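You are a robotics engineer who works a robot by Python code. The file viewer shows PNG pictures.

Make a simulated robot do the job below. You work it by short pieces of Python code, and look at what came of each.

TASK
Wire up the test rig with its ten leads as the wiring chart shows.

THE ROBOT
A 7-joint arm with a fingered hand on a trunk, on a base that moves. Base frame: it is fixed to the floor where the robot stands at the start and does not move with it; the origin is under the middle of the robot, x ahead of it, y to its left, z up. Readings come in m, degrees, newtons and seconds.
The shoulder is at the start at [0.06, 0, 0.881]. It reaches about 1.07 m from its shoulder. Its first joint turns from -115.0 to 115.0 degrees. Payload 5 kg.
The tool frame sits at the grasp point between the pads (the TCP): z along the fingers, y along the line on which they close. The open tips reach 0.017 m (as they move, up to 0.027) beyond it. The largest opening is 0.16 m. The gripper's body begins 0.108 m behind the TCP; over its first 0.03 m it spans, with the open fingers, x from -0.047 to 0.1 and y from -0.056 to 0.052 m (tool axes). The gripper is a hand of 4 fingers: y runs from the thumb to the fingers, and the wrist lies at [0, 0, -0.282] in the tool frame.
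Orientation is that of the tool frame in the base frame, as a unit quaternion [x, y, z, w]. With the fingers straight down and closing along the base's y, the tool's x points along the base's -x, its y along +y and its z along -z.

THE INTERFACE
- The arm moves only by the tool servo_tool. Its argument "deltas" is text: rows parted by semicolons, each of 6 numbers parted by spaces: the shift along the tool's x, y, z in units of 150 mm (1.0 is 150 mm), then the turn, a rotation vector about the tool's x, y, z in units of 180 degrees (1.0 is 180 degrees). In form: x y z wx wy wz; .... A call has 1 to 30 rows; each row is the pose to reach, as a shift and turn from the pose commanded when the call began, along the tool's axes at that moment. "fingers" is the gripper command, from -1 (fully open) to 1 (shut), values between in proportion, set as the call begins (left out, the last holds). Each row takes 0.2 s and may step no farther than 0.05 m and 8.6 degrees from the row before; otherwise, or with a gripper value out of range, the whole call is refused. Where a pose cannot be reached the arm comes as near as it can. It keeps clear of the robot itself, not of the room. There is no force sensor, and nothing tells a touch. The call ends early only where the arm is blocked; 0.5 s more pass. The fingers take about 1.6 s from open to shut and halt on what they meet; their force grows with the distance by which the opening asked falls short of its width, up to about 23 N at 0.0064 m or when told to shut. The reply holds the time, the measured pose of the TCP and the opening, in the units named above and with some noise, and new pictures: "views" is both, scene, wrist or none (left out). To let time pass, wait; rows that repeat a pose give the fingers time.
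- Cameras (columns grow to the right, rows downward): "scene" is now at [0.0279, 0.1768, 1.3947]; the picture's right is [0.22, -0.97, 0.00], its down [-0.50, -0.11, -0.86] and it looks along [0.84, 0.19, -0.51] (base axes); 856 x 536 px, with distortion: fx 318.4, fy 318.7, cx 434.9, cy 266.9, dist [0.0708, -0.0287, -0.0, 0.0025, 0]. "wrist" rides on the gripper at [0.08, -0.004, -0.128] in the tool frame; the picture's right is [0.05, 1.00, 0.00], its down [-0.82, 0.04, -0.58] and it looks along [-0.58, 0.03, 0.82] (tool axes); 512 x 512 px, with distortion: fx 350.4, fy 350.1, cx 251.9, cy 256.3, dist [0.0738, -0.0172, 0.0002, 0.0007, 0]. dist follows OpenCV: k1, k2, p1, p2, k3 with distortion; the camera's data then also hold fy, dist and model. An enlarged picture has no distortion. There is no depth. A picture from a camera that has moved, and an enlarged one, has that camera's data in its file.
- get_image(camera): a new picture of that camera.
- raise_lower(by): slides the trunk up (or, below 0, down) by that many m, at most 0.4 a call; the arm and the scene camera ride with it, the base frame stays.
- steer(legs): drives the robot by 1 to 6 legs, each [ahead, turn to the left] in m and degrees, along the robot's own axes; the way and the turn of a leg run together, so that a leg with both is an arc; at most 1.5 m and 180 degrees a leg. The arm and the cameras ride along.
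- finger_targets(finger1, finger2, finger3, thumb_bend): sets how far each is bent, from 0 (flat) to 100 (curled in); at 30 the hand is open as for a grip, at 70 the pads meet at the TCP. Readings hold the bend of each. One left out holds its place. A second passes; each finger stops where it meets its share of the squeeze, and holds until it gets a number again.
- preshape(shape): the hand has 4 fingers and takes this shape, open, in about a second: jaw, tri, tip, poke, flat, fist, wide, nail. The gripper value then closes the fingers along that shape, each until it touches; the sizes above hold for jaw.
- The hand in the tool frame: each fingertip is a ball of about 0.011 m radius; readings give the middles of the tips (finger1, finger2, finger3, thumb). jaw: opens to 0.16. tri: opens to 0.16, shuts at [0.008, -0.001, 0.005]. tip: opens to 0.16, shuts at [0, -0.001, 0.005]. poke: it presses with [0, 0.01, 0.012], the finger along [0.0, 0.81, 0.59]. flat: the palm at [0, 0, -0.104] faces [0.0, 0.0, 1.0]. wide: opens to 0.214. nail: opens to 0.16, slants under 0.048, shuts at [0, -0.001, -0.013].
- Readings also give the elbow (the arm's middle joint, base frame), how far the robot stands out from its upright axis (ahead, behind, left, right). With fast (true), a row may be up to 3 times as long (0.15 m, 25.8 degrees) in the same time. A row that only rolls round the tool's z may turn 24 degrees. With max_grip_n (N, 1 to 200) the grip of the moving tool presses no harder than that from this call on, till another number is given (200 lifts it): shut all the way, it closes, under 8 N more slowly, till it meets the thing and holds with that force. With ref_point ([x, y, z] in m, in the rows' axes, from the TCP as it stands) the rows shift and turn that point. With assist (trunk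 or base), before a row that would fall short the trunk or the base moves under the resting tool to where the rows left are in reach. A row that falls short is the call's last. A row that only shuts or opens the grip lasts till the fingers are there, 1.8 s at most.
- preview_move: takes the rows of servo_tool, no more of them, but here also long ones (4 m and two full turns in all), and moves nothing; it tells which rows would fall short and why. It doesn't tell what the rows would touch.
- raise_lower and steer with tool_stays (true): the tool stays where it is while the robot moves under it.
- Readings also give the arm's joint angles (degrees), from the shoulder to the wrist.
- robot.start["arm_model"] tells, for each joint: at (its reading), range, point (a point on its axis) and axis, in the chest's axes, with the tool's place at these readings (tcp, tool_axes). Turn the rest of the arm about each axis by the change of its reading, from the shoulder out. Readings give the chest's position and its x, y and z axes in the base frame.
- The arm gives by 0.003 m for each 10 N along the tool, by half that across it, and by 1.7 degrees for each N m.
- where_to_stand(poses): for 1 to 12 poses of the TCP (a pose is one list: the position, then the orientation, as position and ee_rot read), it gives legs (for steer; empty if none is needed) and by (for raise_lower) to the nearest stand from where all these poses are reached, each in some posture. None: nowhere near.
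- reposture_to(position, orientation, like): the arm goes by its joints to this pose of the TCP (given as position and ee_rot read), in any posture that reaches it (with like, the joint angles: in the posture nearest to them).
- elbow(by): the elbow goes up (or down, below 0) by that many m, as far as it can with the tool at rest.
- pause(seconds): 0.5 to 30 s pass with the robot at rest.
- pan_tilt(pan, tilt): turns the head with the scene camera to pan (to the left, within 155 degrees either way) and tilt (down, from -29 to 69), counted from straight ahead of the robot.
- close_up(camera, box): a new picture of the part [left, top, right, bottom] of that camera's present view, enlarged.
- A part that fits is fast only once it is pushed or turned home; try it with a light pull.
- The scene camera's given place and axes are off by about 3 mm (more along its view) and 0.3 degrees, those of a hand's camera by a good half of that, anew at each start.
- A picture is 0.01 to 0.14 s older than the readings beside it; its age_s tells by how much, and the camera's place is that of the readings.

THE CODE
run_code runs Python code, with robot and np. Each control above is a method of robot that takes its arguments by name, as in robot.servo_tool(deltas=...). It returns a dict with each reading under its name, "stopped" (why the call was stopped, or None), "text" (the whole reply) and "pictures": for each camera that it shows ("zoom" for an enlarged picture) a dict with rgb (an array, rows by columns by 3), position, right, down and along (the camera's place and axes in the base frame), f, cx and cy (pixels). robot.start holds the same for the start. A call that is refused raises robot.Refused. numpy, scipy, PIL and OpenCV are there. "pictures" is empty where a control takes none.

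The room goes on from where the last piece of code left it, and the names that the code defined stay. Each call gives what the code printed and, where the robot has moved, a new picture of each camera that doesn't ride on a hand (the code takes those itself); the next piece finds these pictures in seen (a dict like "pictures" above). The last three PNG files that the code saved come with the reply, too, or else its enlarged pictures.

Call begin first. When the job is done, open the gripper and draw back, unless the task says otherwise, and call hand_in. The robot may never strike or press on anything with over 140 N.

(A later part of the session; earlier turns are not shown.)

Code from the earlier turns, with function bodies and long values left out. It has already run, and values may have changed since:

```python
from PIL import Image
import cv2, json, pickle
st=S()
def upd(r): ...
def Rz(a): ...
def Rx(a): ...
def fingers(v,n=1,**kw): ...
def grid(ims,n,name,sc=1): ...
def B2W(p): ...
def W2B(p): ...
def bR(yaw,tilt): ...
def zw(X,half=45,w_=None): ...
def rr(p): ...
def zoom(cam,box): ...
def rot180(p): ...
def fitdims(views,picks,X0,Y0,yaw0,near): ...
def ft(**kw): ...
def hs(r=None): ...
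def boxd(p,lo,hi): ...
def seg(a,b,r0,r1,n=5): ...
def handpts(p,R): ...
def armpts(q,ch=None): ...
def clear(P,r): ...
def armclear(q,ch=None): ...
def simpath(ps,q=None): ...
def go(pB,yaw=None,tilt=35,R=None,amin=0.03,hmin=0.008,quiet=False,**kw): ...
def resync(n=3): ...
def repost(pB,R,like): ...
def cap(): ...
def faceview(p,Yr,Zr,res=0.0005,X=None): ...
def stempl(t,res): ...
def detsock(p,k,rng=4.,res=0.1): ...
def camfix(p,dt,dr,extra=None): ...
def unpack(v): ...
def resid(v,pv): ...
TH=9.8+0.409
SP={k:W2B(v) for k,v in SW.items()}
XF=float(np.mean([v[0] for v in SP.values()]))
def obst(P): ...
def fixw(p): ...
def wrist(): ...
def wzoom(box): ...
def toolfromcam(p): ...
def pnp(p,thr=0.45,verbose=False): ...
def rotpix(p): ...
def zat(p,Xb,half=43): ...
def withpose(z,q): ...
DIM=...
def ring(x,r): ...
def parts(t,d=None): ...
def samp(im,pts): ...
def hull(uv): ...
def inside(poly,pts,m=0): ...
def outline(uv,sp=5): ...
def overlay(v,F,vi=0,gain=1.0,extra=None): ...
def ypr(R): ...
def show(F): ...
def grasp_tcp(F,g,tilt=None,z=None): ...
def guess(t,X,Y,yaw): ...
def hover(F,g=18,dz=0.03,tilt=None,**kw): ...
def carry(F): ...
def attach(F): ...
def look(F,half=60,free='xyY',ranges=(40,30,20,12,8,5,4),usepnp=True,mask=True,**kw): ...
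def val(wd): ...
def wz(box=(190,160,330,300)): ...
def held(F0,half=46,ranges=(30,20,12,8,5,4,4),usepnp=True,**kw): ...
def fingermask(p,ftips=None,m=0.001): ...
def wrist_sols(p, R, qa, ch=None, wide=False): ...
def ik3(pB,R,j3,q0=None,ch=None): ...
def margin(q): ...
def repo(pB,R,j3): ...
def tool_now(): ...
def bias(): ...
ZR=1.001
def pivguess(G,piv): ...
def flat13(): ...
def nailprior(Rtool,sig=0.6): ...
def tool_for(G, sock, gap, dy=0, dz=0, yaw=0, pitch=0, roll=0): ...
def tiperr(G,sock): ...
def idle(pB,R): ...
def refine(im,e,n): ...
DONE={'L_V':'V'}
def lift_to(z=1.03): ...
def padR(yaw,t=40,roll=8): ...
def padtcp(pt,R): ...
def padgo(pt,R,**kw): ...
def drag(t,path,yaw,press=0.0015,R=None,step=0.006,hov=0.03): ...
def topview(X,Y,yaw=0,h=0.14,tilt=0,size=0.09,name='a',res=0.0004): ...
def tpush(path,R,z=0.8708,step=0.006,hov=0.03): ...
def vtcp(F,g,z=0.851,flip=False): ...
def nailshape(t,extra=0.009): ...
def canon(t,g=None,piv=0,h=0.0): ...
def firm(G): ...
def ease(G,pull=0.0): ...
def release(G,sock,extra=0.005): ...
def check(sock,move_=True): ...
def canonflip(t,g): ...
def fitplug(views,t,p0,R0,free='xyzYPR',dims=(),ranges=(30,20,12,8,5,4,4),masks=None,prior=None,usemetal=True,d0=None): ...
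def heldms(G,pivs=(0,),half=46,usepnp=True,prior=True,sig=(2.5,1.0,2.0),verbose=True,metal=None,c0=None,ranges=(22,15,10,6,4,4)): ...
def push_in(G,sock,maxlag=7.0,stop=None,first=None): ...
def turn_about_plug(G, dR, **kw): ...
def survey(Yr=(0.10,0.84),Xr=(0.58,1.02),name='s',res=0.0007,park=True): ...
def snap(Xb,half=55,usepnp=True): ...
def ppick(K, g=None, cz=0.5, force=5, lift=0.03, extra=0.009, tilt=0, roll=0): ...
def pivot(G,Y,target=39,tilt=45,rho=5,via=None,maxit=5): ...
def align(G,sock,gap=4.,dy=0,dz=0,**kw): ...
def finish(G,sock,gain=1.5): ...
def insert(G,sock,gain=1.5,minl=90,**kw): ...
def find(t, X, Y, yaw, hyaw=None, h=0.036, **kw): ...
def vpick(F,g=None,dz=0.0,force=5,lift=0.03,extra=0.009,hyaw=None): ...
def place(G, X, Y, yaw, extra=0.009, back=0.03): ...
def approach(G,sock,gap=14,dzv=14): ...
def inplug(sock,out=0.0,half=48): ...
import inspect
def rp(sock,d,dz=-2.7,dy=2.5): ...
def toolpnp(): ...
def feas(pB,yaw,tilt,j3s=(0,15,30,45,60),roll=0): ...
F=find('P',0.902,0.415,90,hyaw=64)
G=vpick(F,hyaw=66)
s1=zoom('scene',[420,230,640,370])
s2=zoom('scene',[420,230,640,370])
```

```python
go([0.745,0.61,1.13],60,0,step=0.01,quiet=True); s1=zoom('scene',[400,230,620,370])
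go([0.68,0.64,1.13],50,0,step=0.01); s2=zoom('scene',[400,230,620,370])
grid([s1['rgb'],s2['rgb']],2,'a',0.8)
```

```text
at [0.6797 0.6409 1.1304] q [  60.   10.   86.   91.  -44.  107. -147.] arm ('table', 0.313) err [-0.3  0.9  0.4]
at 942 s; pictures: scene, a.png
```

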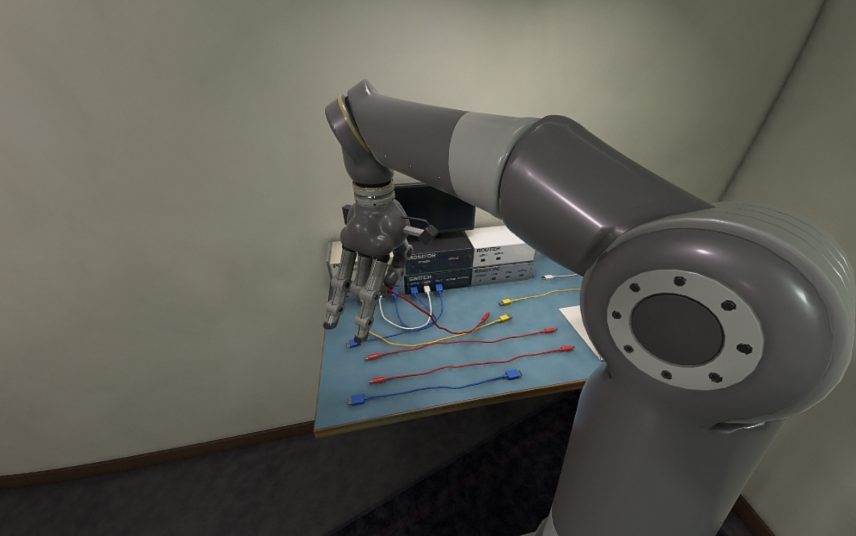

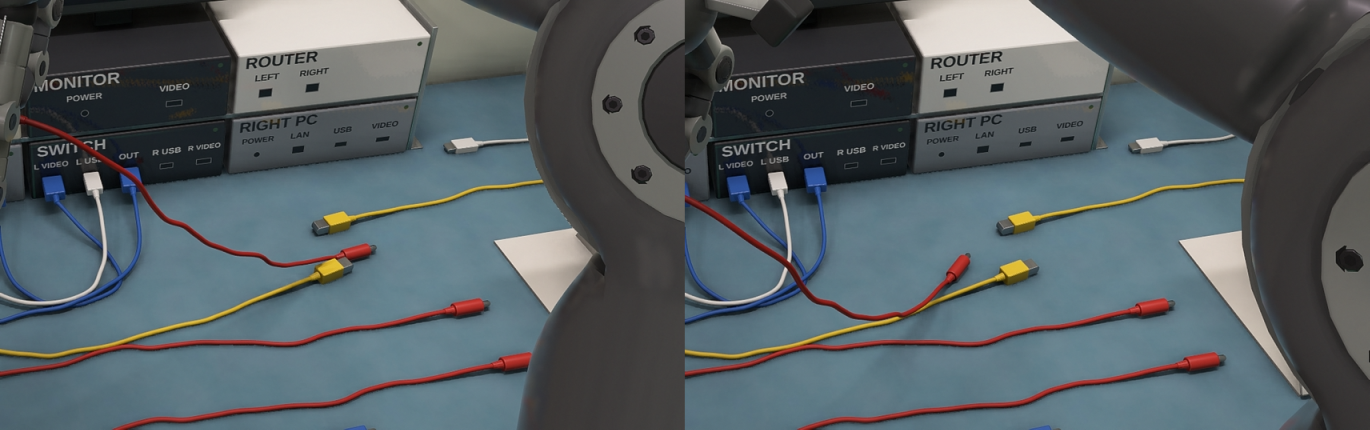

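```python
go([0.74,0.54,1.06],15,10,step=0.015,quiet=True)
go([0.86,0.38,1.03],0,40,step=0.015,quiet=True)
Y=0.31; R=bR(0,60)@Rx(-5)
go([0.94,Y,1.035],R=R,step=0.015,hmin=-0.01)
G=heldms(G,half=52); hs()
s2=zoom('scene',[400,230,620,370])
grid([overlay(G['view'],G,gain=1.3),rr(G['w'])],2,'a')
```

```text
at [0.9393 0.3096 1.0348] q [  82.   35.   72.  109.  -24.    6. -103.] arm ('chart', 0.128) err [-0.7 -0.4 -0.2]
ypr [-0.3 60.4  5.4] inl 163/178 c [-21.    3.   -5.2] piv -0.4 side -0.1 roll -0.0 off [ 0.7  0.3 -0.1] pnp 3
w 0.0036 bend [18.0, 74.0, 15.0, 59.0] [[0.0295, 0.1058, -0.0004], [0.0002, 0.0117, -0.0122], [-0.03, 0.107, -0.0011], [-0.0002, -0.0174, -0.0137]]
at 950 s; pictures: scene, a.png
```

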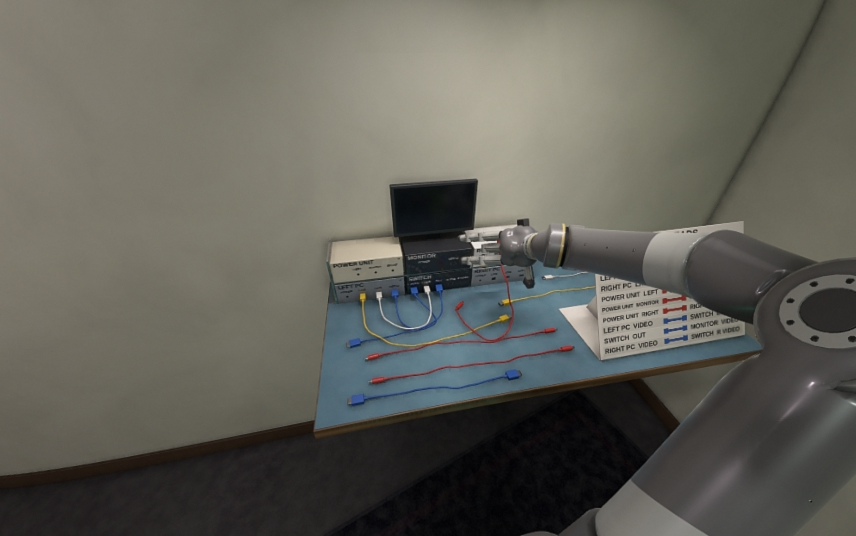

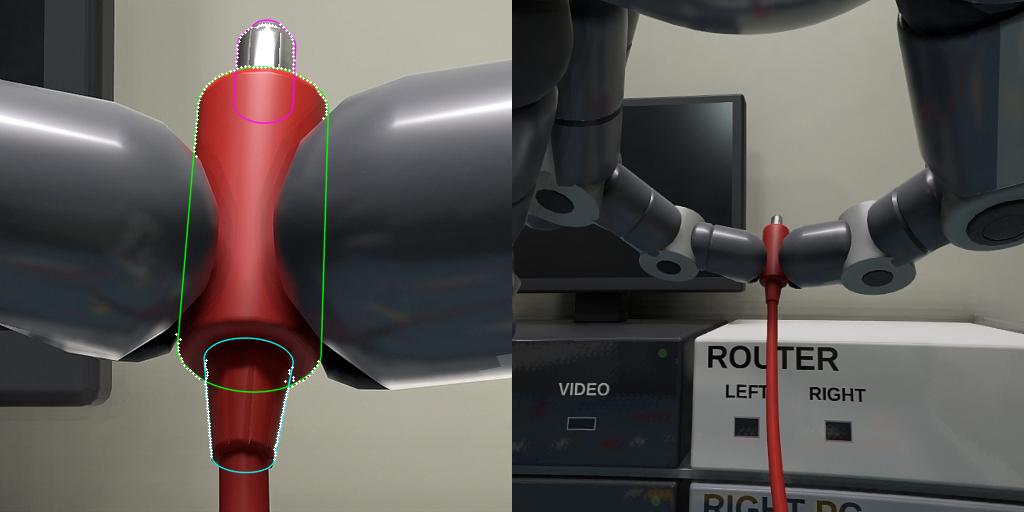

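```python
go([0.94,Y,1.035],R=bR(0,45)@Rx(-3),step=0.015,hmin=-0.01,quiet=True)
upd(robot.elbow(by=0.12)); print(np.round(st.r['joint angles']),st.r['elbow'])
for tl in (50,55,60):
    for j in (0,20,40): print(tl,j,ik3([1.005,Y,1.006],bR(0,tl)@Rx(-3),j))
```

```text
[  52.   20.   34.   98.   11.   30. -135.] [0.3004, 0.453, 1.347]
50 0 [  21.6649   25.586     0.       90.9346   43.718    28.8541 -160.0106]
50 20 [  36.6736   26.7596   20.       90.9324   26.6387   23.6963 -145.8841]
50 40 [  50.7857   30.6965   40.       90.9295   -1.4575   20.8483 -122.8185]
55 0 [  22.226    24.7856    0.       95.2377   63.9215   25.5662 -178.7263]
55 20 [  37.6692   25.9592   20.       95.2364   50.8858   18.7135 -167.808 ]
55 40 [  52.252    29.9275   40.       95.2302   20.2656   12.8483 -140.7488]
60 0 [ 22.7433  24.5058   0.      99.0207  85.5787  25.786  159.2481]
60 20 [ 38.5185  25.6923  20.      99.023   81.4398  18.0348 161.5793]
60 40 [ 53.4692  29.7304  40.      99.0224  69.4615   9.0494 171.3663]
at 953 s; pictures: scene
```

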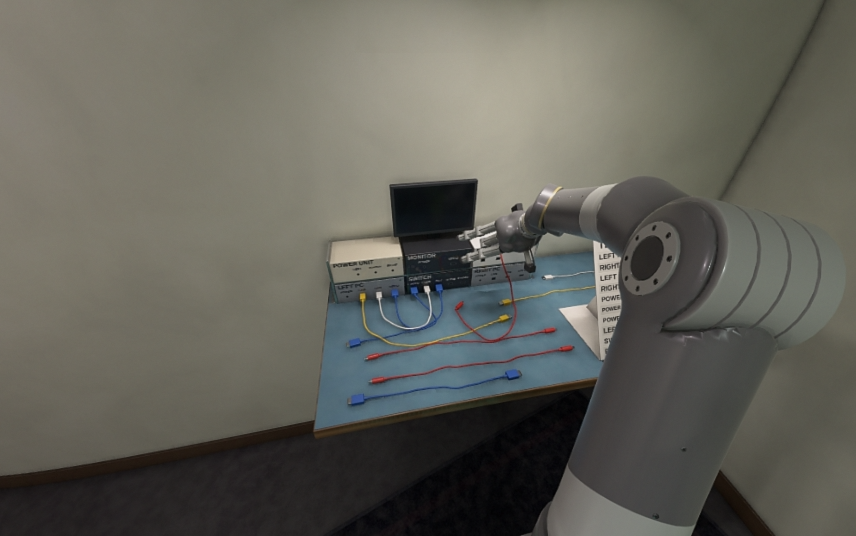

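```python
Y=0.47
go([0.94,Y,1.04],R=bR(3,45)@Rx(-3),step=0.015,hmin=-0.01,quiet=True)
R=bR(3,60)@Rx(-2); go([0.96,Y,1.035],R=R,step=0.015,hmin=-0.01)
x=XF+0.011
go([x,Y,1.03],step=0.012,hmin=-0.02,quiet=True)
c0=np.array([-21.3,3,-4.3]); ims=[]; pv=G['piv']
for z in (0.016,0.011,0.007,0.004):
    go([x,Y,ZR+z],step=0.002,hmin=-0.03,quiet=True)
    G=heldms(G,(0,7,14),half=52,c0=c0,sig=(1.2,1,1.2)); ims.append(overlay(G['view'],G,gain=1.2)); print(z,st.r['gripper_width'])
grid(ims,4,'a',0.8)
```

```text
at [0.9604 0.4702 1.0362] q [  52.   18.   52.  113.   18.   -5. -120.] arm ('chart', 0.252) err [0.4 0.2 1.2]
ypr [ 2.8 59.3  2.3] inl 166/173 c [-19.7   2.6  -6.4] piv 0.7 side -0.1 roll 0.0 off [0.1 0.1 0.4] pnp 2
0.016 0.0035
ypr [ 4.1 52.8  2. ] inl 150/156 c [-19.4   2.3  -6.2] piv 7.2 side 0.4 roll -0.7 off [ 0.7 -0.1  1. ] pnp 2
0.011 0.0036
ypr [ 3.4 33.4  1.5] inl 87/90 c [-21.4   2.3  -3.9] piv 26.6 side -0.6 roll 0.3 off [ 0.7 -0.3  0.2] pnp 2
0.007 0.0036
ypr [ 3.8 22.2  1.2] inl 58/60 c [-21.3   2.3  -2.9] piv 37.9 side -0.5 roll 0.1 off [0.6 0.6 1.4] pnp 2
0.004 0.0035
at 965 s; pictures: scene, a.png
```

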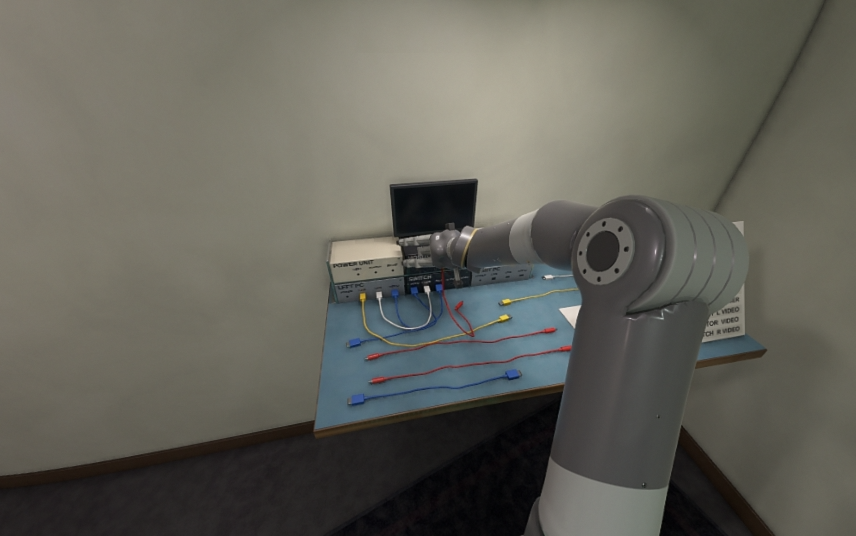

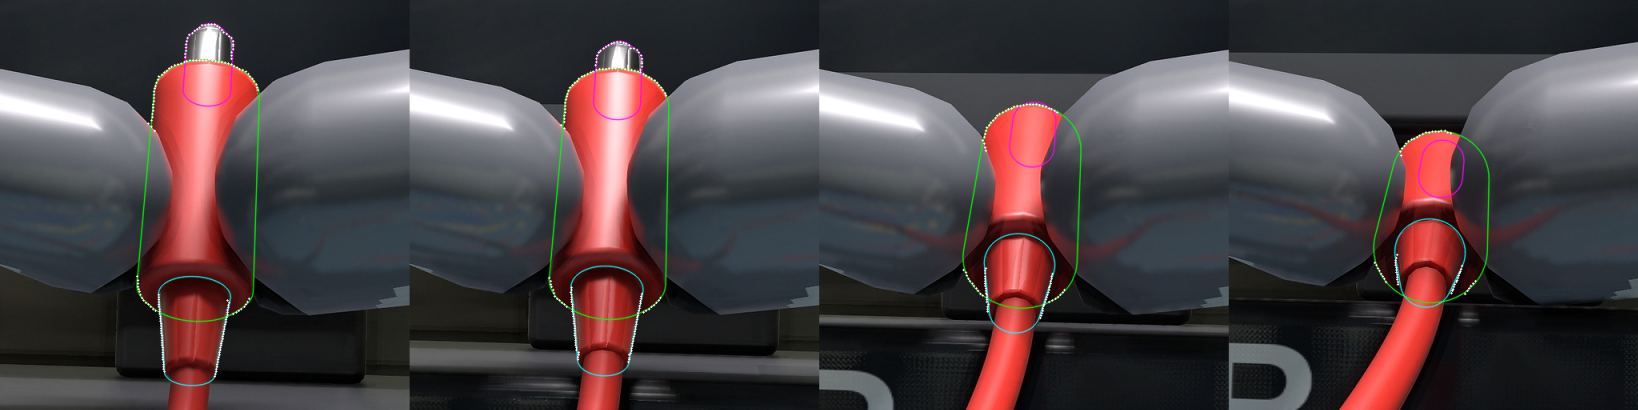

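```python
i0=overlay(G['view'],G,gain=1.2)
fingers(1,3,max_grip_n=200); hs(); p=W2B(st.cp)
go([p[0]-0.003,p[1],1.02],step=0.003,hmin=-0.03,quiet=True); go([XF-0.045,p[1],1.015],step=0.012,hmin=-0.03,quiet=True)
flat13(); hs()
go([0.94,0.44,0.99],0,37,step=0.012,hmin=-0.01)
G=heldms(G,(0,-6,-12),half=46,sig=(1.2,1,1.2)); st.G=G
grid([i0,overlay(G['view'],G,gain=1.2),rr(G['w'])],3,'a')
```

```text
w 0.0022 bend [25.0, 74.0, 17.0, 60.0] [[0.0299, 0.0965, 0.004], [-0.0005, 0.0124, -0.0108], [-0.0299, 0.1051, -0.0001], [0.0002, -0.0166, -0.0126]]
w 0.1303 bend [1.0, 74.0, 1.0, 60.0] [[0.0295, 0.1261, -0.0169], [-0.0005, 0.0124, -0.0108], [-0.0302, 0.1234, -0.014], [0.0002, -0.0166, -0.0126]]
at [0.9401 0.4407 0.9898] q [  13.   17.    7.  101.   -2.   30. -108.] arm ('mon', 0.213) err [ 0.1  0.7 -0.2]
ypr [ 0.8  0.7 -0.1] inl 72/73 c [-21.9   2.3  -2.3] piv 36.4 side 1.0 roll 0.1 off [ 0.1 -0.   0.1] pnp 7
at 973 s; pictures: scene, a.png
```

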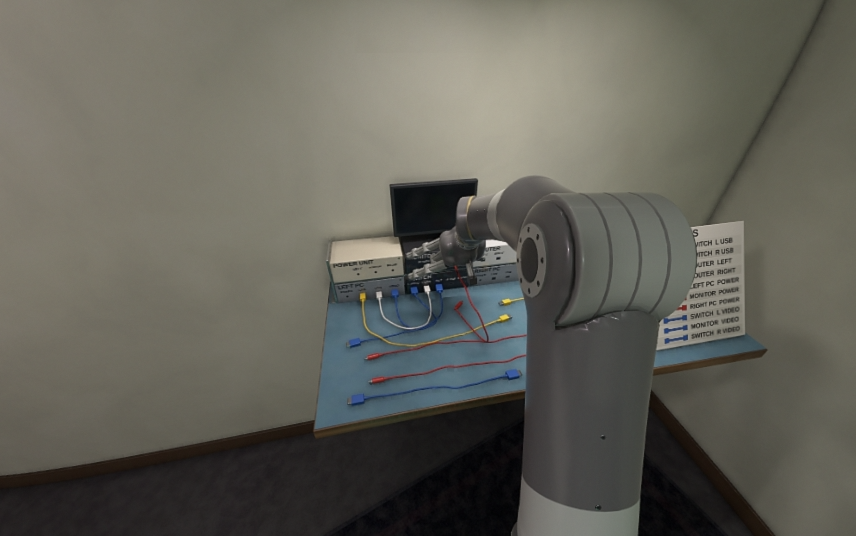

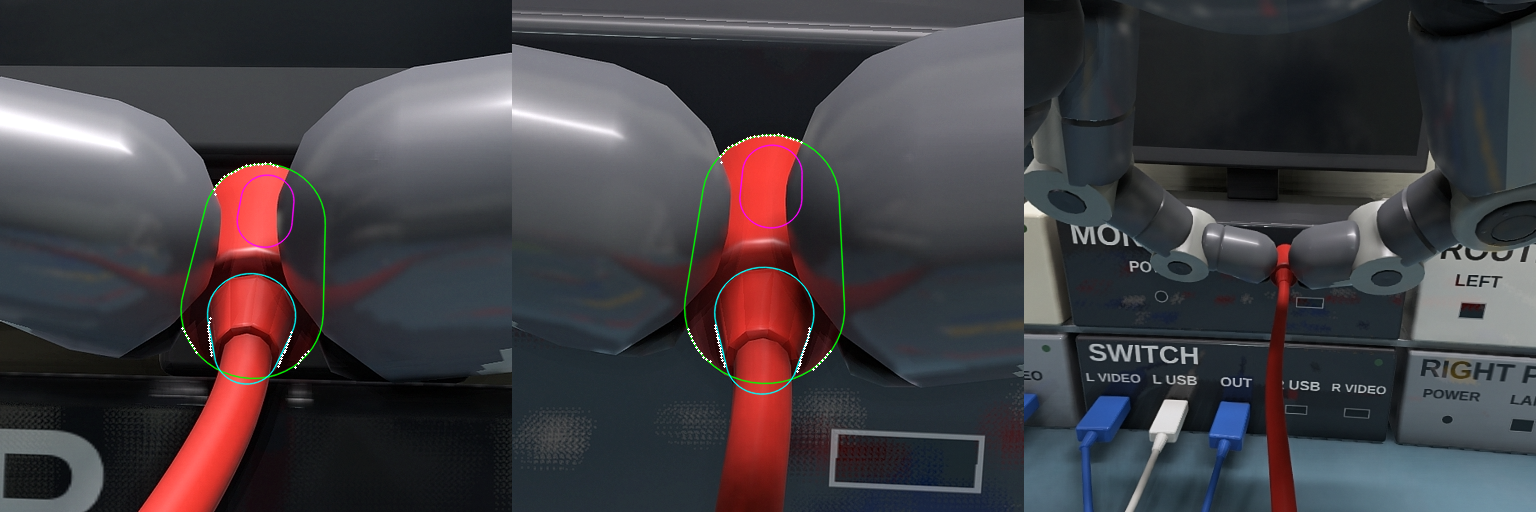

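```python
sock='RP_P'
G=approach(G,sock); st.G=G
G=align(G,sock); st.G=G
grid([overlay(G['view'],G,gain=1.5),rr(G['w'])],2,'a')
```

```text
finger3 to face -6.7 mm, finger1 over bench 7.4 mm
ypr [0.4 0.3 0. ] inl 70/71 c [-22.2   2.3  -2.1] piv 36.1 side 1.3 roll 0.1 off [-0.1  0.1 -0.5] pnp 4
tip [-13.8146   0.1867  -0.4937] q [  29.   30.   14.  101.   10.   18. -125.]
ypr [0.3 0.3 0.1] inl 69/71 c [-22.3   2.3  -2.1] piv 36.2 side 1.3 roll 0.1 off [ 1.1 -0.2 -0.2] pnp 4
  tip [-2.73 -0.08  0.29]
at 980 s; pictures: scene, a.png
```

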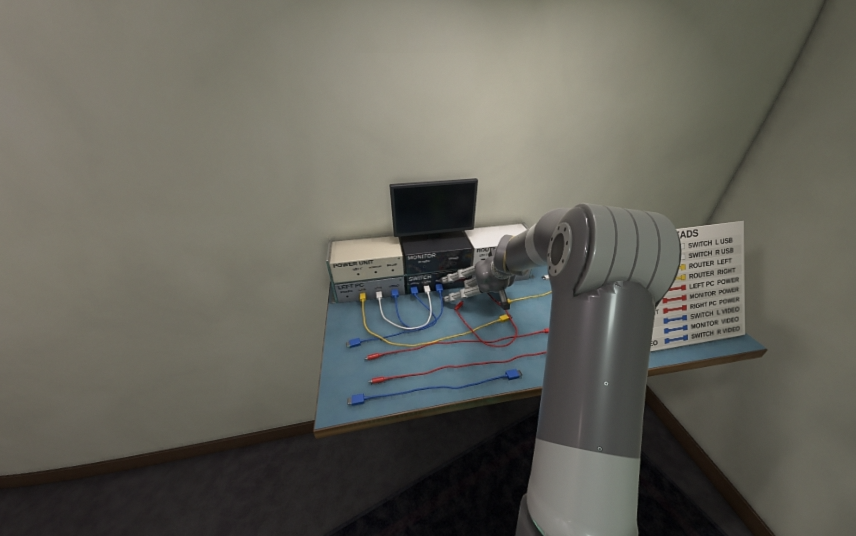

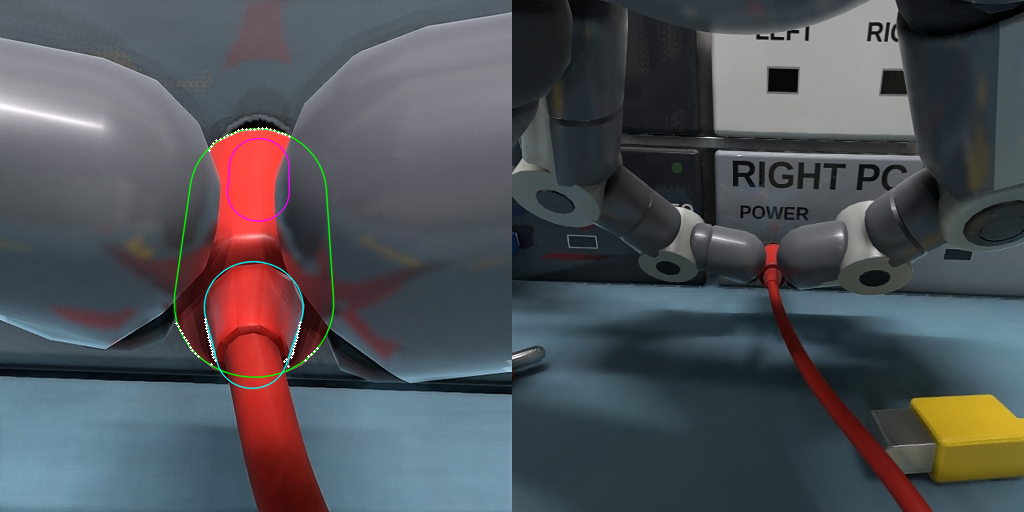

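```python
G=push_in(G,sock); st.G=G; hs()
grid([overlay(G['view'],G,gain=1.5),rr(G['w'])],2,'a')
```

```text
cmd 0.5 tip [-0.1  0.4 -0.1] ypr [0.4 0.4 0. ] c [-22.4   2.4  -2.1] piv 36.2 inl 69/71 off [ 0.3  0.3 -0.6]
  cmd 2.5 tip [1.8 0.1 0.1] ypr [0.4 0.5 0.1] c [-22.4   2.3  -2.1] piv 36.2 inl 69/71 off [ 0.3 -0.1 -0.5]
  cmd 4.5 tip [2.8 0.1 0. ] ypr [ 0.9 -0.1  0.1] c [-22.4   2.4  -2.1] piv 36.6 inl 68/69 off [-0.8 -0.3 -0.2]
  cmd 6.5 tip [ 4.2  0.1 -0. ] ypr [1.5 0.3 0.1] c [-22.4   2.4  -2.1] piv 36.1 inl 68/70 off [-1.4 -0.6 -0.5]
  cmd 8.5 tip [4.9 0.1 0. ] ypr [1.4 1.1 0.1] c [-22.4   2.4  -2.2] piv 35.5 inl 70/72 off [-2.6 -0.5 -0.9]
  cmd 10.5 tip [ 5.9  0.1 -0. ] ypr [ 2.2  0.9 -0.2] c [-22.5   2.6  -2.1] piv 35.3 inl 66/67 off [-3.7 -0.8 -0.9]
  cmd 12.5 tip [ 7.8  0.2 -0. ] ypr [ 2.1  0.8 -0.2] c [-22.5   2.6  -2.1] piv 35.2 inl 68/68 off [-3.8 -0.7 -0.8]
  cmd 14.5 tip [ 8.9  0.2 -0.1] ypr [ 0.9 -0.9 -0. ] c [-22.4   2.7  -2. ] piv 37.3 inl 64/66 off [-4.7  0.1  0.1]
  cmd 16.5 tip [10.   0.3 -0.2] ypr [ 1.6 -0.9 -0.1] c [-22.3   2.7  -2. ] piv 37.3 inl 66/66 off [-5.5 -0.2  0.1]
  cmd 18.5 tip [10.8  0.2 -0.1] ypr [ 1.8  0.5 -0.3] c [-22.3   2.6  -2. ] piv 35.8 inl 70/70 off [-6.7 -0.5 -0.7]
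maxlag
w 0.1304 bend [1.0, 74.0, 0.0, 60.0] [[0.0295, 0.1261, -0.0169], [0.0002, 0.0113, -0.0121], [-0.0304, 0.1289, -0.0187], [0.0002, -0.0166, -0.0126]]
at 993 s; pictures: scene, a.png
```

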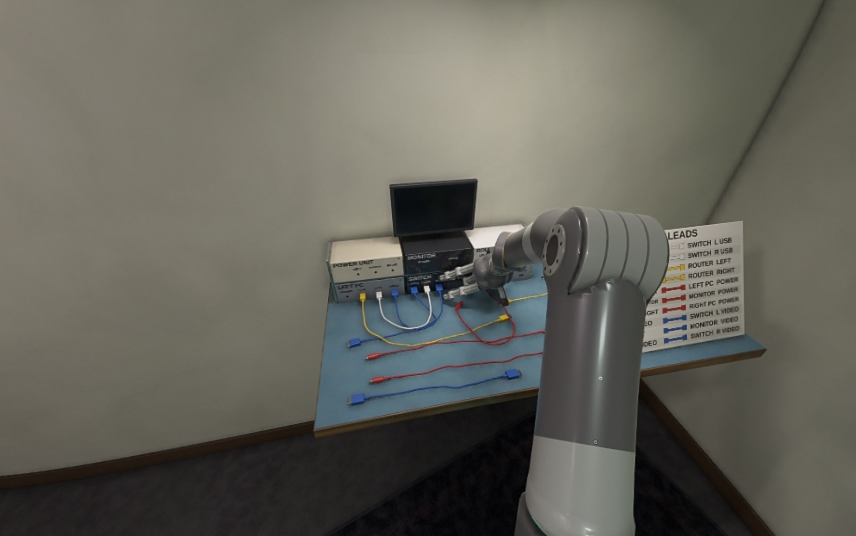

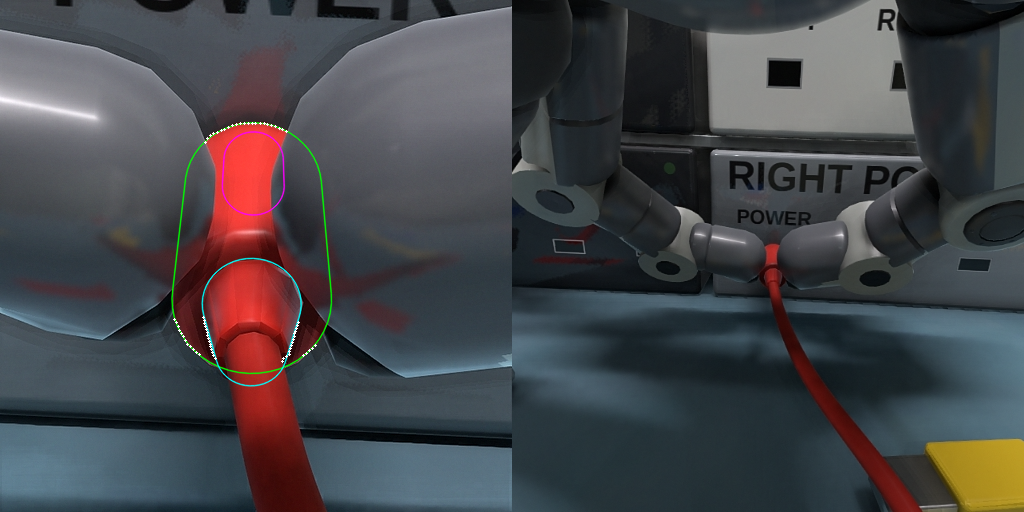

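```python
release(G,sock); K=check(sock); grid([overlay(K['view'],K,gain=1.5),np.clip(K['view']['rgb']*1.5,0,255).astype(np.uint8),rr(K['w'])],3,'a')
```

```text
after light pull [11.   0.3 -0.2] [ 0.6 -0.3 -0.2]
w 0.0147 bend [1.0, 71.0, 0.0, 57.0] [[0.03, 0.1247, -0.0158], [0.0, 0.0186, -0.0112], [-0.0298, 0.1274, -0.0165], [-0.0003, -0.0201, -0.0138]]
P front [0.9967 0.3296 0.8726] yaw,pitchup,roll [2.  4.4 0. ] med 0.17 inl 155/155
RP_P front vs face mm [ 3.3  0.2 -2.1]
at 1001 s; pictures: scene, a.png
```

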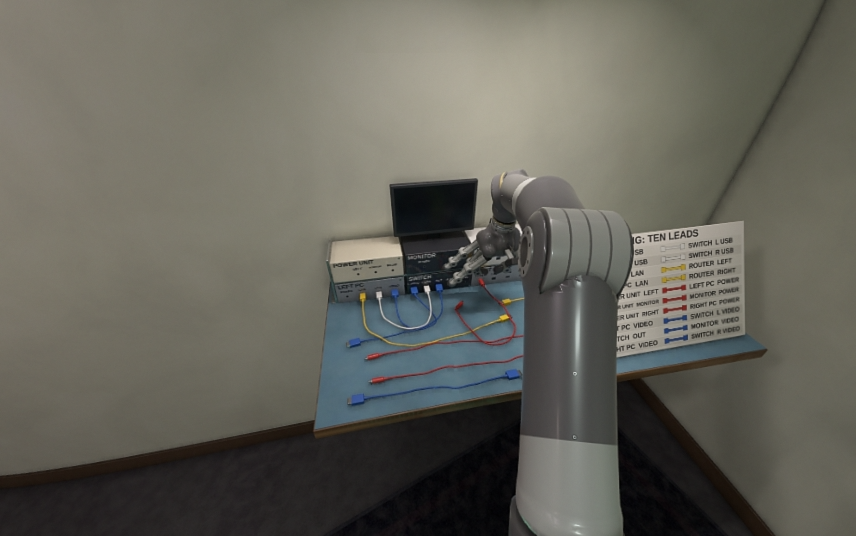

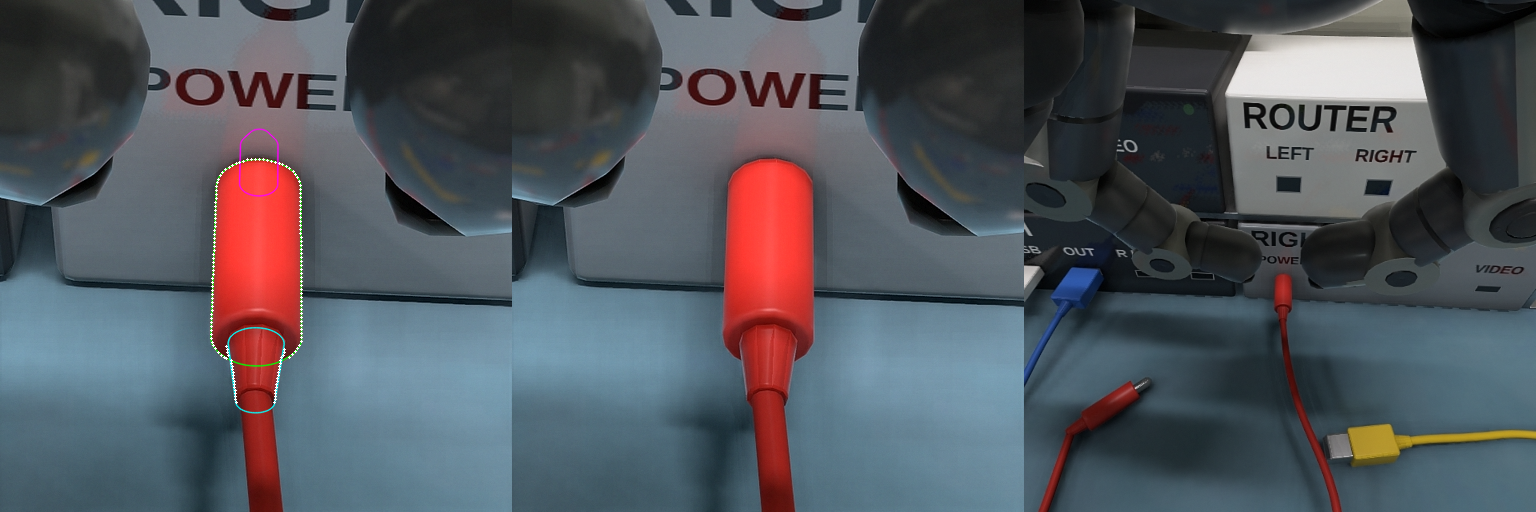

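```python
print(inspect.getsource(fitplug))
Xc=SP[sock]-[0.014,0,0]; V=[]
fingers(val(0.04),max_grip_n=200)
for pB,yw,tl in (([0.935,0.33,0.93],0,5),([0.925,0.285,0.925],25,15),([0.925,0.37,0.93],-20,20)):
    try:
        go(pB,yw,tl,quiet=True,hmin=0.001); V.append(snap(Xc,50))
    except Exception as e: print(e)
K=fitplug(V,'P',B2W(SP[sock]),Rz(TH),free='xyzYP',dims=('L','W'),ranges=(15,10,6,4,4),masks=[v['mask'] for v in V],usemetal=False); show(K); print(K['d'],np.round((W2B(K['p'])-SP[sock])*1000,1))
grid([overlay(v,K,i,1.4) for i,v in enumerate(V)],3,'a')
```

```text
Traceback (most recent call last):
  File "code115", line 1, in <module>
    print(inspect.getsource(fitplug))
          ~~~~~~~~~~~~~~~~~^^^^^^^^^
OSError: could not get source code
at 1001 s; pictures: none, as the robot has not moved
```

```python
Xc=SP[sock]-[0.014,0,0]; V=[]
fingers(val(0.04),max_grip_n=200)
for pB,yw,tl in (([0.935,0.33,0.93],0,5),([0.925,0.285,0.925],25,15),([0.915,0.37,0.93],-20,20)):
    try:
        go(pB,yw,tl,quiet=True,hmin=0.001); V.append(snap(Xc,50))
    except Exception as e: print(e)
K=fitplug(V,'P',B2W(SP[sock]),Rz(TH),free='xyzYP',dims=('L','W'),ranges=(15,10,6,4,4),masks=[v['mask'] for v in V],usemetal=False); show(K); print(K['d'],np.round((W2B(K['p'])-SP[sock])*1000,1))
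grid([overlay(v,K,i,1.4) for i,v in enumerate(V)],3,'a')
```

```text
P front [0.9939 0.3294 0.875 ] yaw,pitchup,roll [1.9 0.9 0. ] med 0.29 inl 466/477
{'L': 27.3, 'W': 12, 'H': 12, 'ML': 9.0, 'MW': 5.45, 'MH': 5.45} [ 0.6 -0.   0.2]
at 1008 s; pictures: scene, a.png
```

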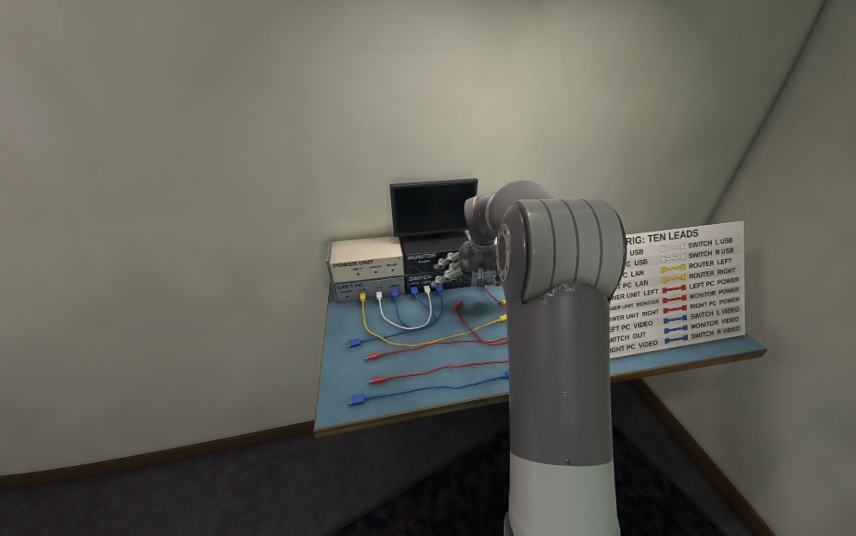

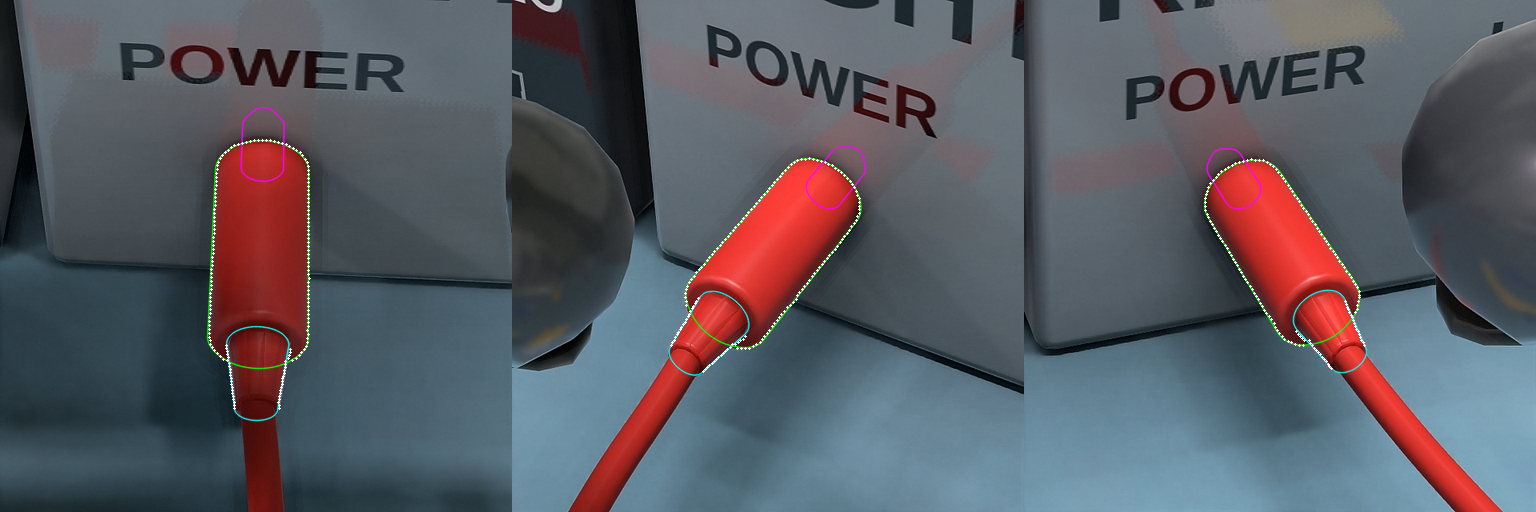

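```python
DONE['RP_P']='P'
lift_to(0.97); w,im=topview(0.86,0.40,0,h=0.17,size=0.13,res=0.0004)
Image.fromarray(rr(w)).save('b.png')
```

```text
at 1011 s; pictures: scene, a.png, b.png
```

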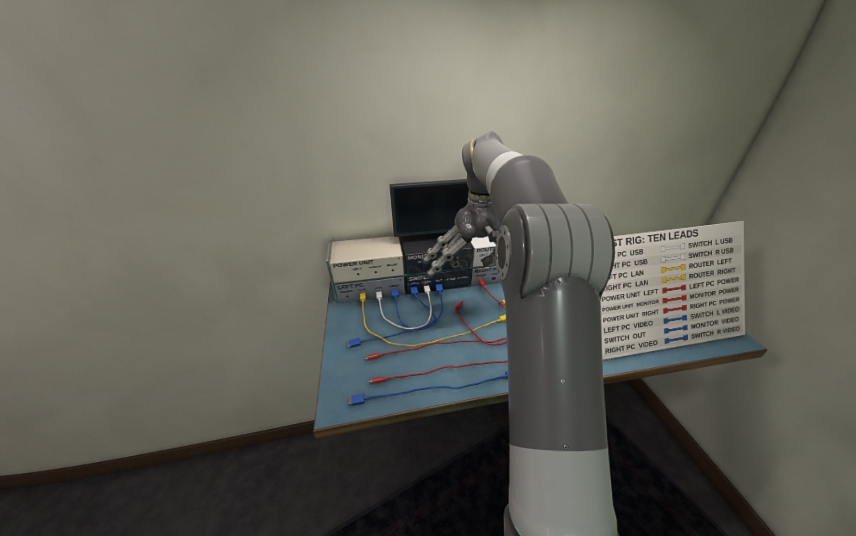

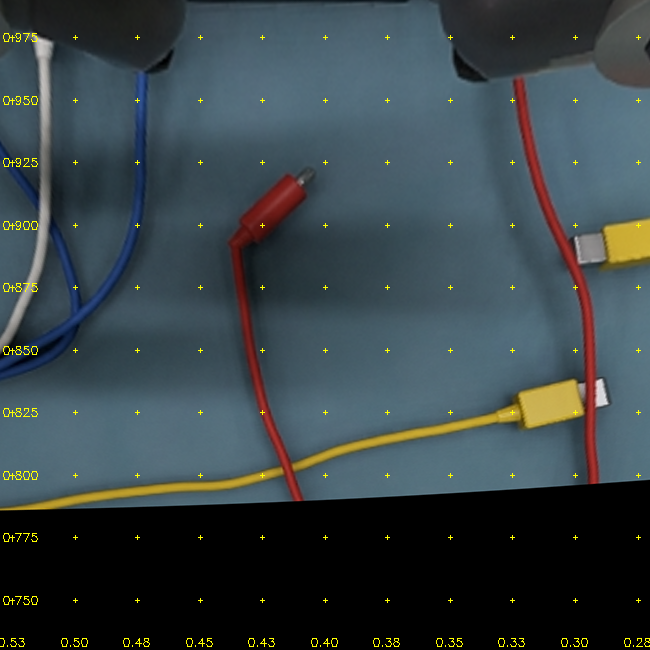

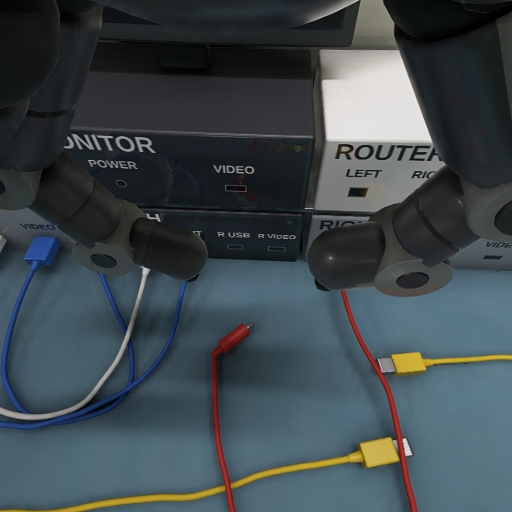

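```python
def tipshape():
    upd(robot.preshape(shape='tip')); st.shape='tip'; fingers(1,2,max_grip_n=200)
tipshape(); hs()
go([0.89,0.43,0.96],30,15,quiet=True)
im=tpush([(0.925,0.449),(0.866,0.405)],bR(32,15)@Rx(-3))
w,im2=topview(0.85,0.39,0,name=None)
grid([im,cv2.resize(im2,(512,512))],2,'a')
```

```text
w 0.0015 bend [2.0, 71.0, 1.0, 68.0] [[0.0303, 0.1248, -0.0154], [-0.0003, 0.0069, 0.0075], [-0.0294, 0.1246, -0.0146], [0.0, -0.0192, 0.0049]]
[-0.2 -0.1  0.2]
[-0.5  0.3  0. ]
at 1030 s; pictures: scene, a.png
```

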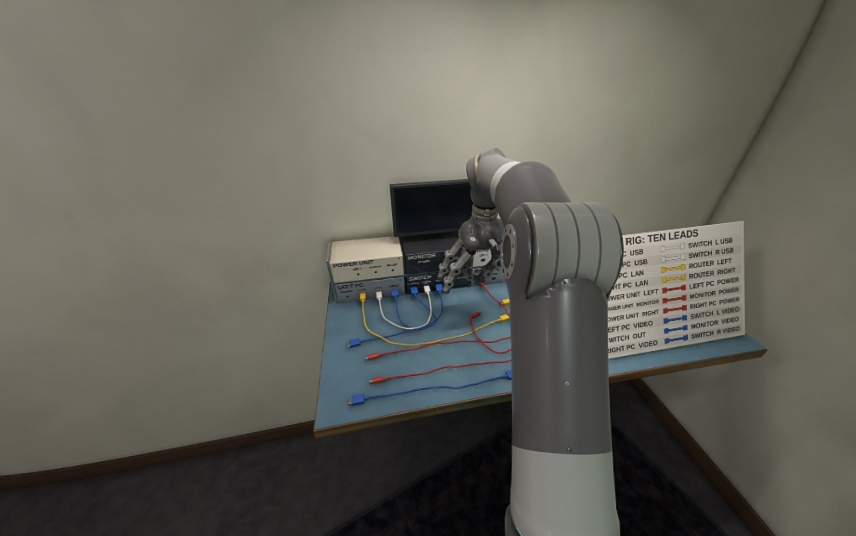

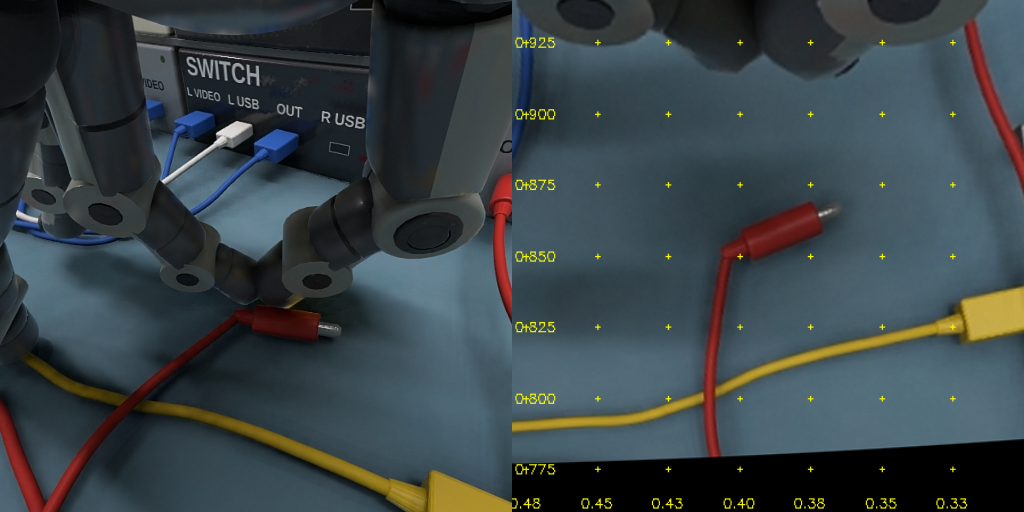

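```python
nailshape('P')
F=find('P',0.859,0.385,-69,hyaw=-58)
i0=overlay(F['view'],F,gain=1.3)
if F['inl']>150:
    G=vpick(F,hyaw=-58,lift=0.05); st.G=G
    grid([i0,overlay(G['view'],G,gain=1.3),rr(G['w'])],3,'a'); hs()
else: grid([i0,rr(F['w'])],2,'a')
```

```text
P front [0.8651 0.3724 0.8567] yaw,pitchup,roll [-67.8  -0.    0. ] med 0.61 inl 194/194
bias [-1.1263 -0.6105 -0.369 ] at grasp off by [-0.7073 -0.0665  1.762 ]
w 0.0036 bend [12.0, 74.0, 3.0, 59.0] [[0.0299, 0.1128, -0.0047], [0.0005, 0.0111, -0.0123], [-0.0303, 0.1221, -0.0124], [0.0, -0.0163, -0.0131]]
ypr [-58.2   2.9  -0.1] inl 155/162 c [-19.7   3.2  -0.6] piv -2.9 side -0.2 roll 0.0 off [-1.3  0.1 -1. ] pnp 0
w 0.0036 bend [22.0, 74.0, 22.0, 59.0] [[0.0302, 0.1001, 0.0019], [0.0005, 0.0111, -0.0123], [-0.0304, 0.1, 0.0023], [0.0, -0.0163, -0.0131]]
at 1047 s; pictures: scene, a.png
```

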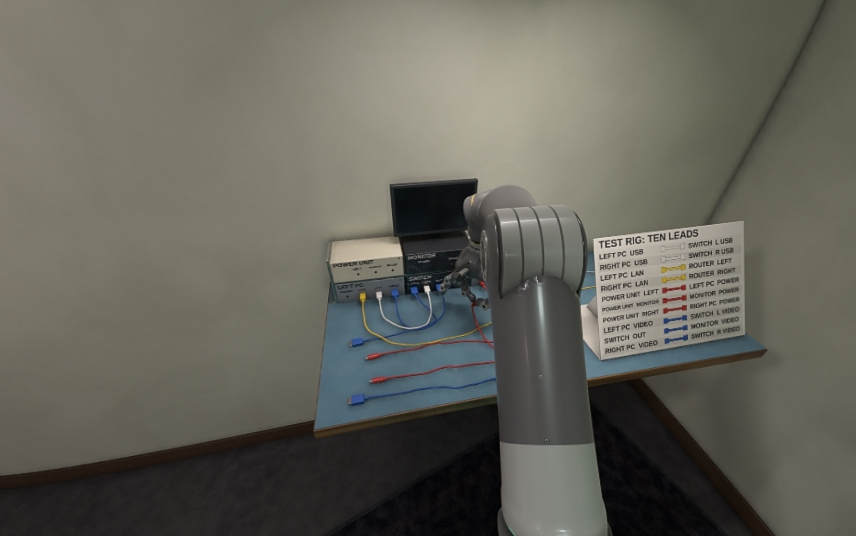

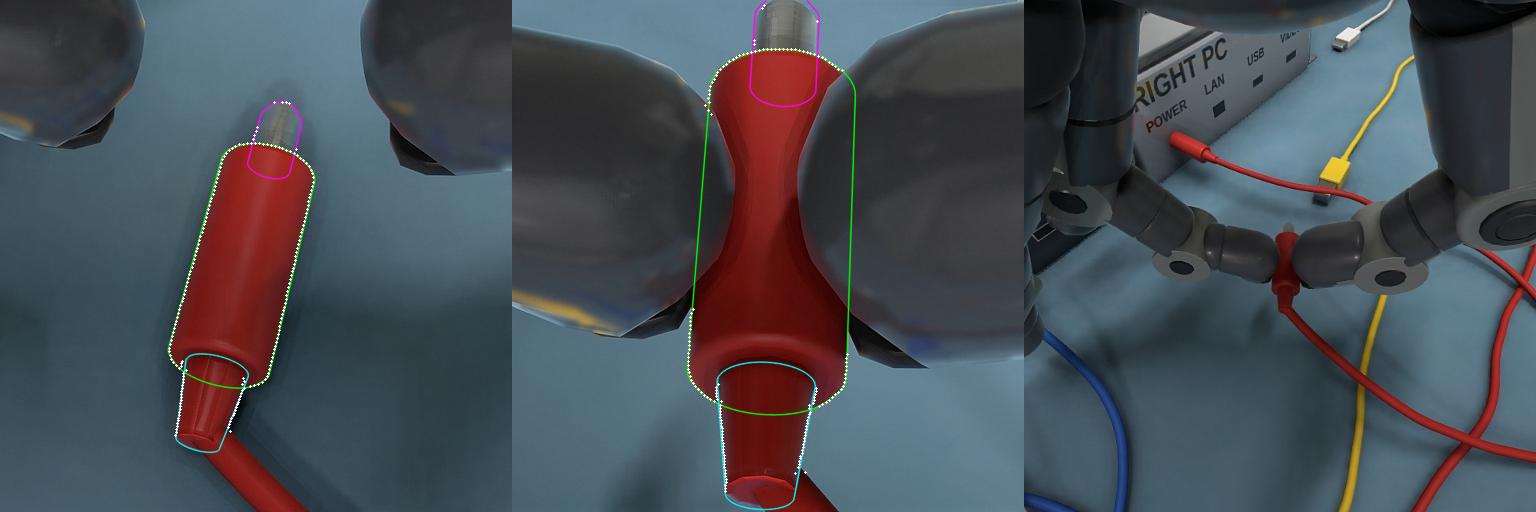

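```python
def pivot2(G,Y,target=38,tilt=60,rho=2,yaw=3,via=None,zs=(0.011,0.008,0.0055,0.004,0.003),dx=0.005,c0=None):
    t=G['t']; c0=G['c'].copy() if c0 is None else np.array(c0,float); back=DIM[t]['L']+c0[0]
    for v in via or []: go(*v,step=0.015,hmin=-0.01,quiet=True)
    go([0.94,Y,1.04],R=bR(yaw,45)@Rx(-rho),step=0.015,hmin=-0.01,quiet=True)
    go([0.96,Y,1.038],R=bR(yaw,tilt)@Rx(-rho),step=0.015,hmin=-0.01,quiet=True)
    G=heldms(G,half=52,c0=c0,sig=(2,1,1.2)); ims=[overlay(G['view'],G,gain=1.2)]; c0[0]=G['c'][0]+(c0[2]-G['c'][2])*-0.6; back=DIM[t]['L']+c0[0]; print('c0',c0,np.round(st.r['joint angles']))
    x=XF+dx+back/1000; go([x,Y,1.035],step=0.012,hmin=-0.02,quiet=True); go([x,Y,ZR+0.02],step=0.004,hmin=-0.03,quiet=True)
    for z in zs:
        go([x,Y,ZR+z],step=0.002,hmin=-0.03,quiet=True)
        G=heldms(G,(0,7,14,21),half=50,c0=c0,sig=(1.2,1,1.5)); ims.append(overlay(G['view'],G,gain=1.2))
        if G['piv']>=target-1: break
    return G,ims
def firm2(G,to=None):
    fingers(1,3,max_grip_n=200); p=W2B(st.cp)
    go([p[0]-0.003,p[1],1.02],step=0.003,hmin=-0.03,quiet=True); go([XF-0.045,p[1],1.015],step=0.012,hmin=-0.03,quiet=True)
    flat13(); go([0.94,p[1],0.99] if to is None else to,0,37,step=0.012,hmin=-0.01,quiet=True)
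    return heldms(G,(0,-6,5),sig=(1.2,1,1.2))
G,ims=pivot2(G,0.62,target=40,tilt=62,via=[([0.85,0.42,0.98],-30,5),([0.87,0.52,1.03],0,30)],c0=[-18.5,3,-3.5]); st.G=G
grid(ims,4,'a',0.8)
```

```text
ypr [ 2.4 61.4  3. ] inl 158/171 c [-18.5   3.2  -2.4] piv 0.4 side -0.1 roll -0.1 off [0.4 0.2 0.2] pnp 3
c0 [-17.8534   3.      -3.5   ] [-51.  17. -45. 114. -27. -11. -46.]
ypr [ 2.8 61.6  2.3] inl 0/0 c [-18.    4.   -1.6] piv 0.7 side -0.2 roll 0.1 off [-0.5  0.7  0.8] pnp 3
ypr [ 2.6 61.3  2.3] inl 0/0 c [-16.9   4.7  -0.6] piv 0.8 side -0.2 roll 0.4 off [-0.4  0.6  1.5] pnp 3
ypr [ 2.6 61.2  2. ] inl 0/0 c [-15.9   4.5   1.2] piv 0.9 side -0.1 roll 0.5 off [-1.1 -0.3  1.7] pnp 3
ypr [-8.8 81.9  7.2] inl 7/8 c [-17.5   3.2  -3.5] piv -19.9 side -0.7 roll 6.4 off [-1.5 -0.5  2.4] pnp 3
ypr [-15.1  87.9 -12.1] inl 8/9 c [-17.9   3.   -3.5] piv -25.7 side 0.5 roll 32.0 off [-1.5 -0.4  3.2] pnp 3
at 1064 s; pictures: scene, a.png
```

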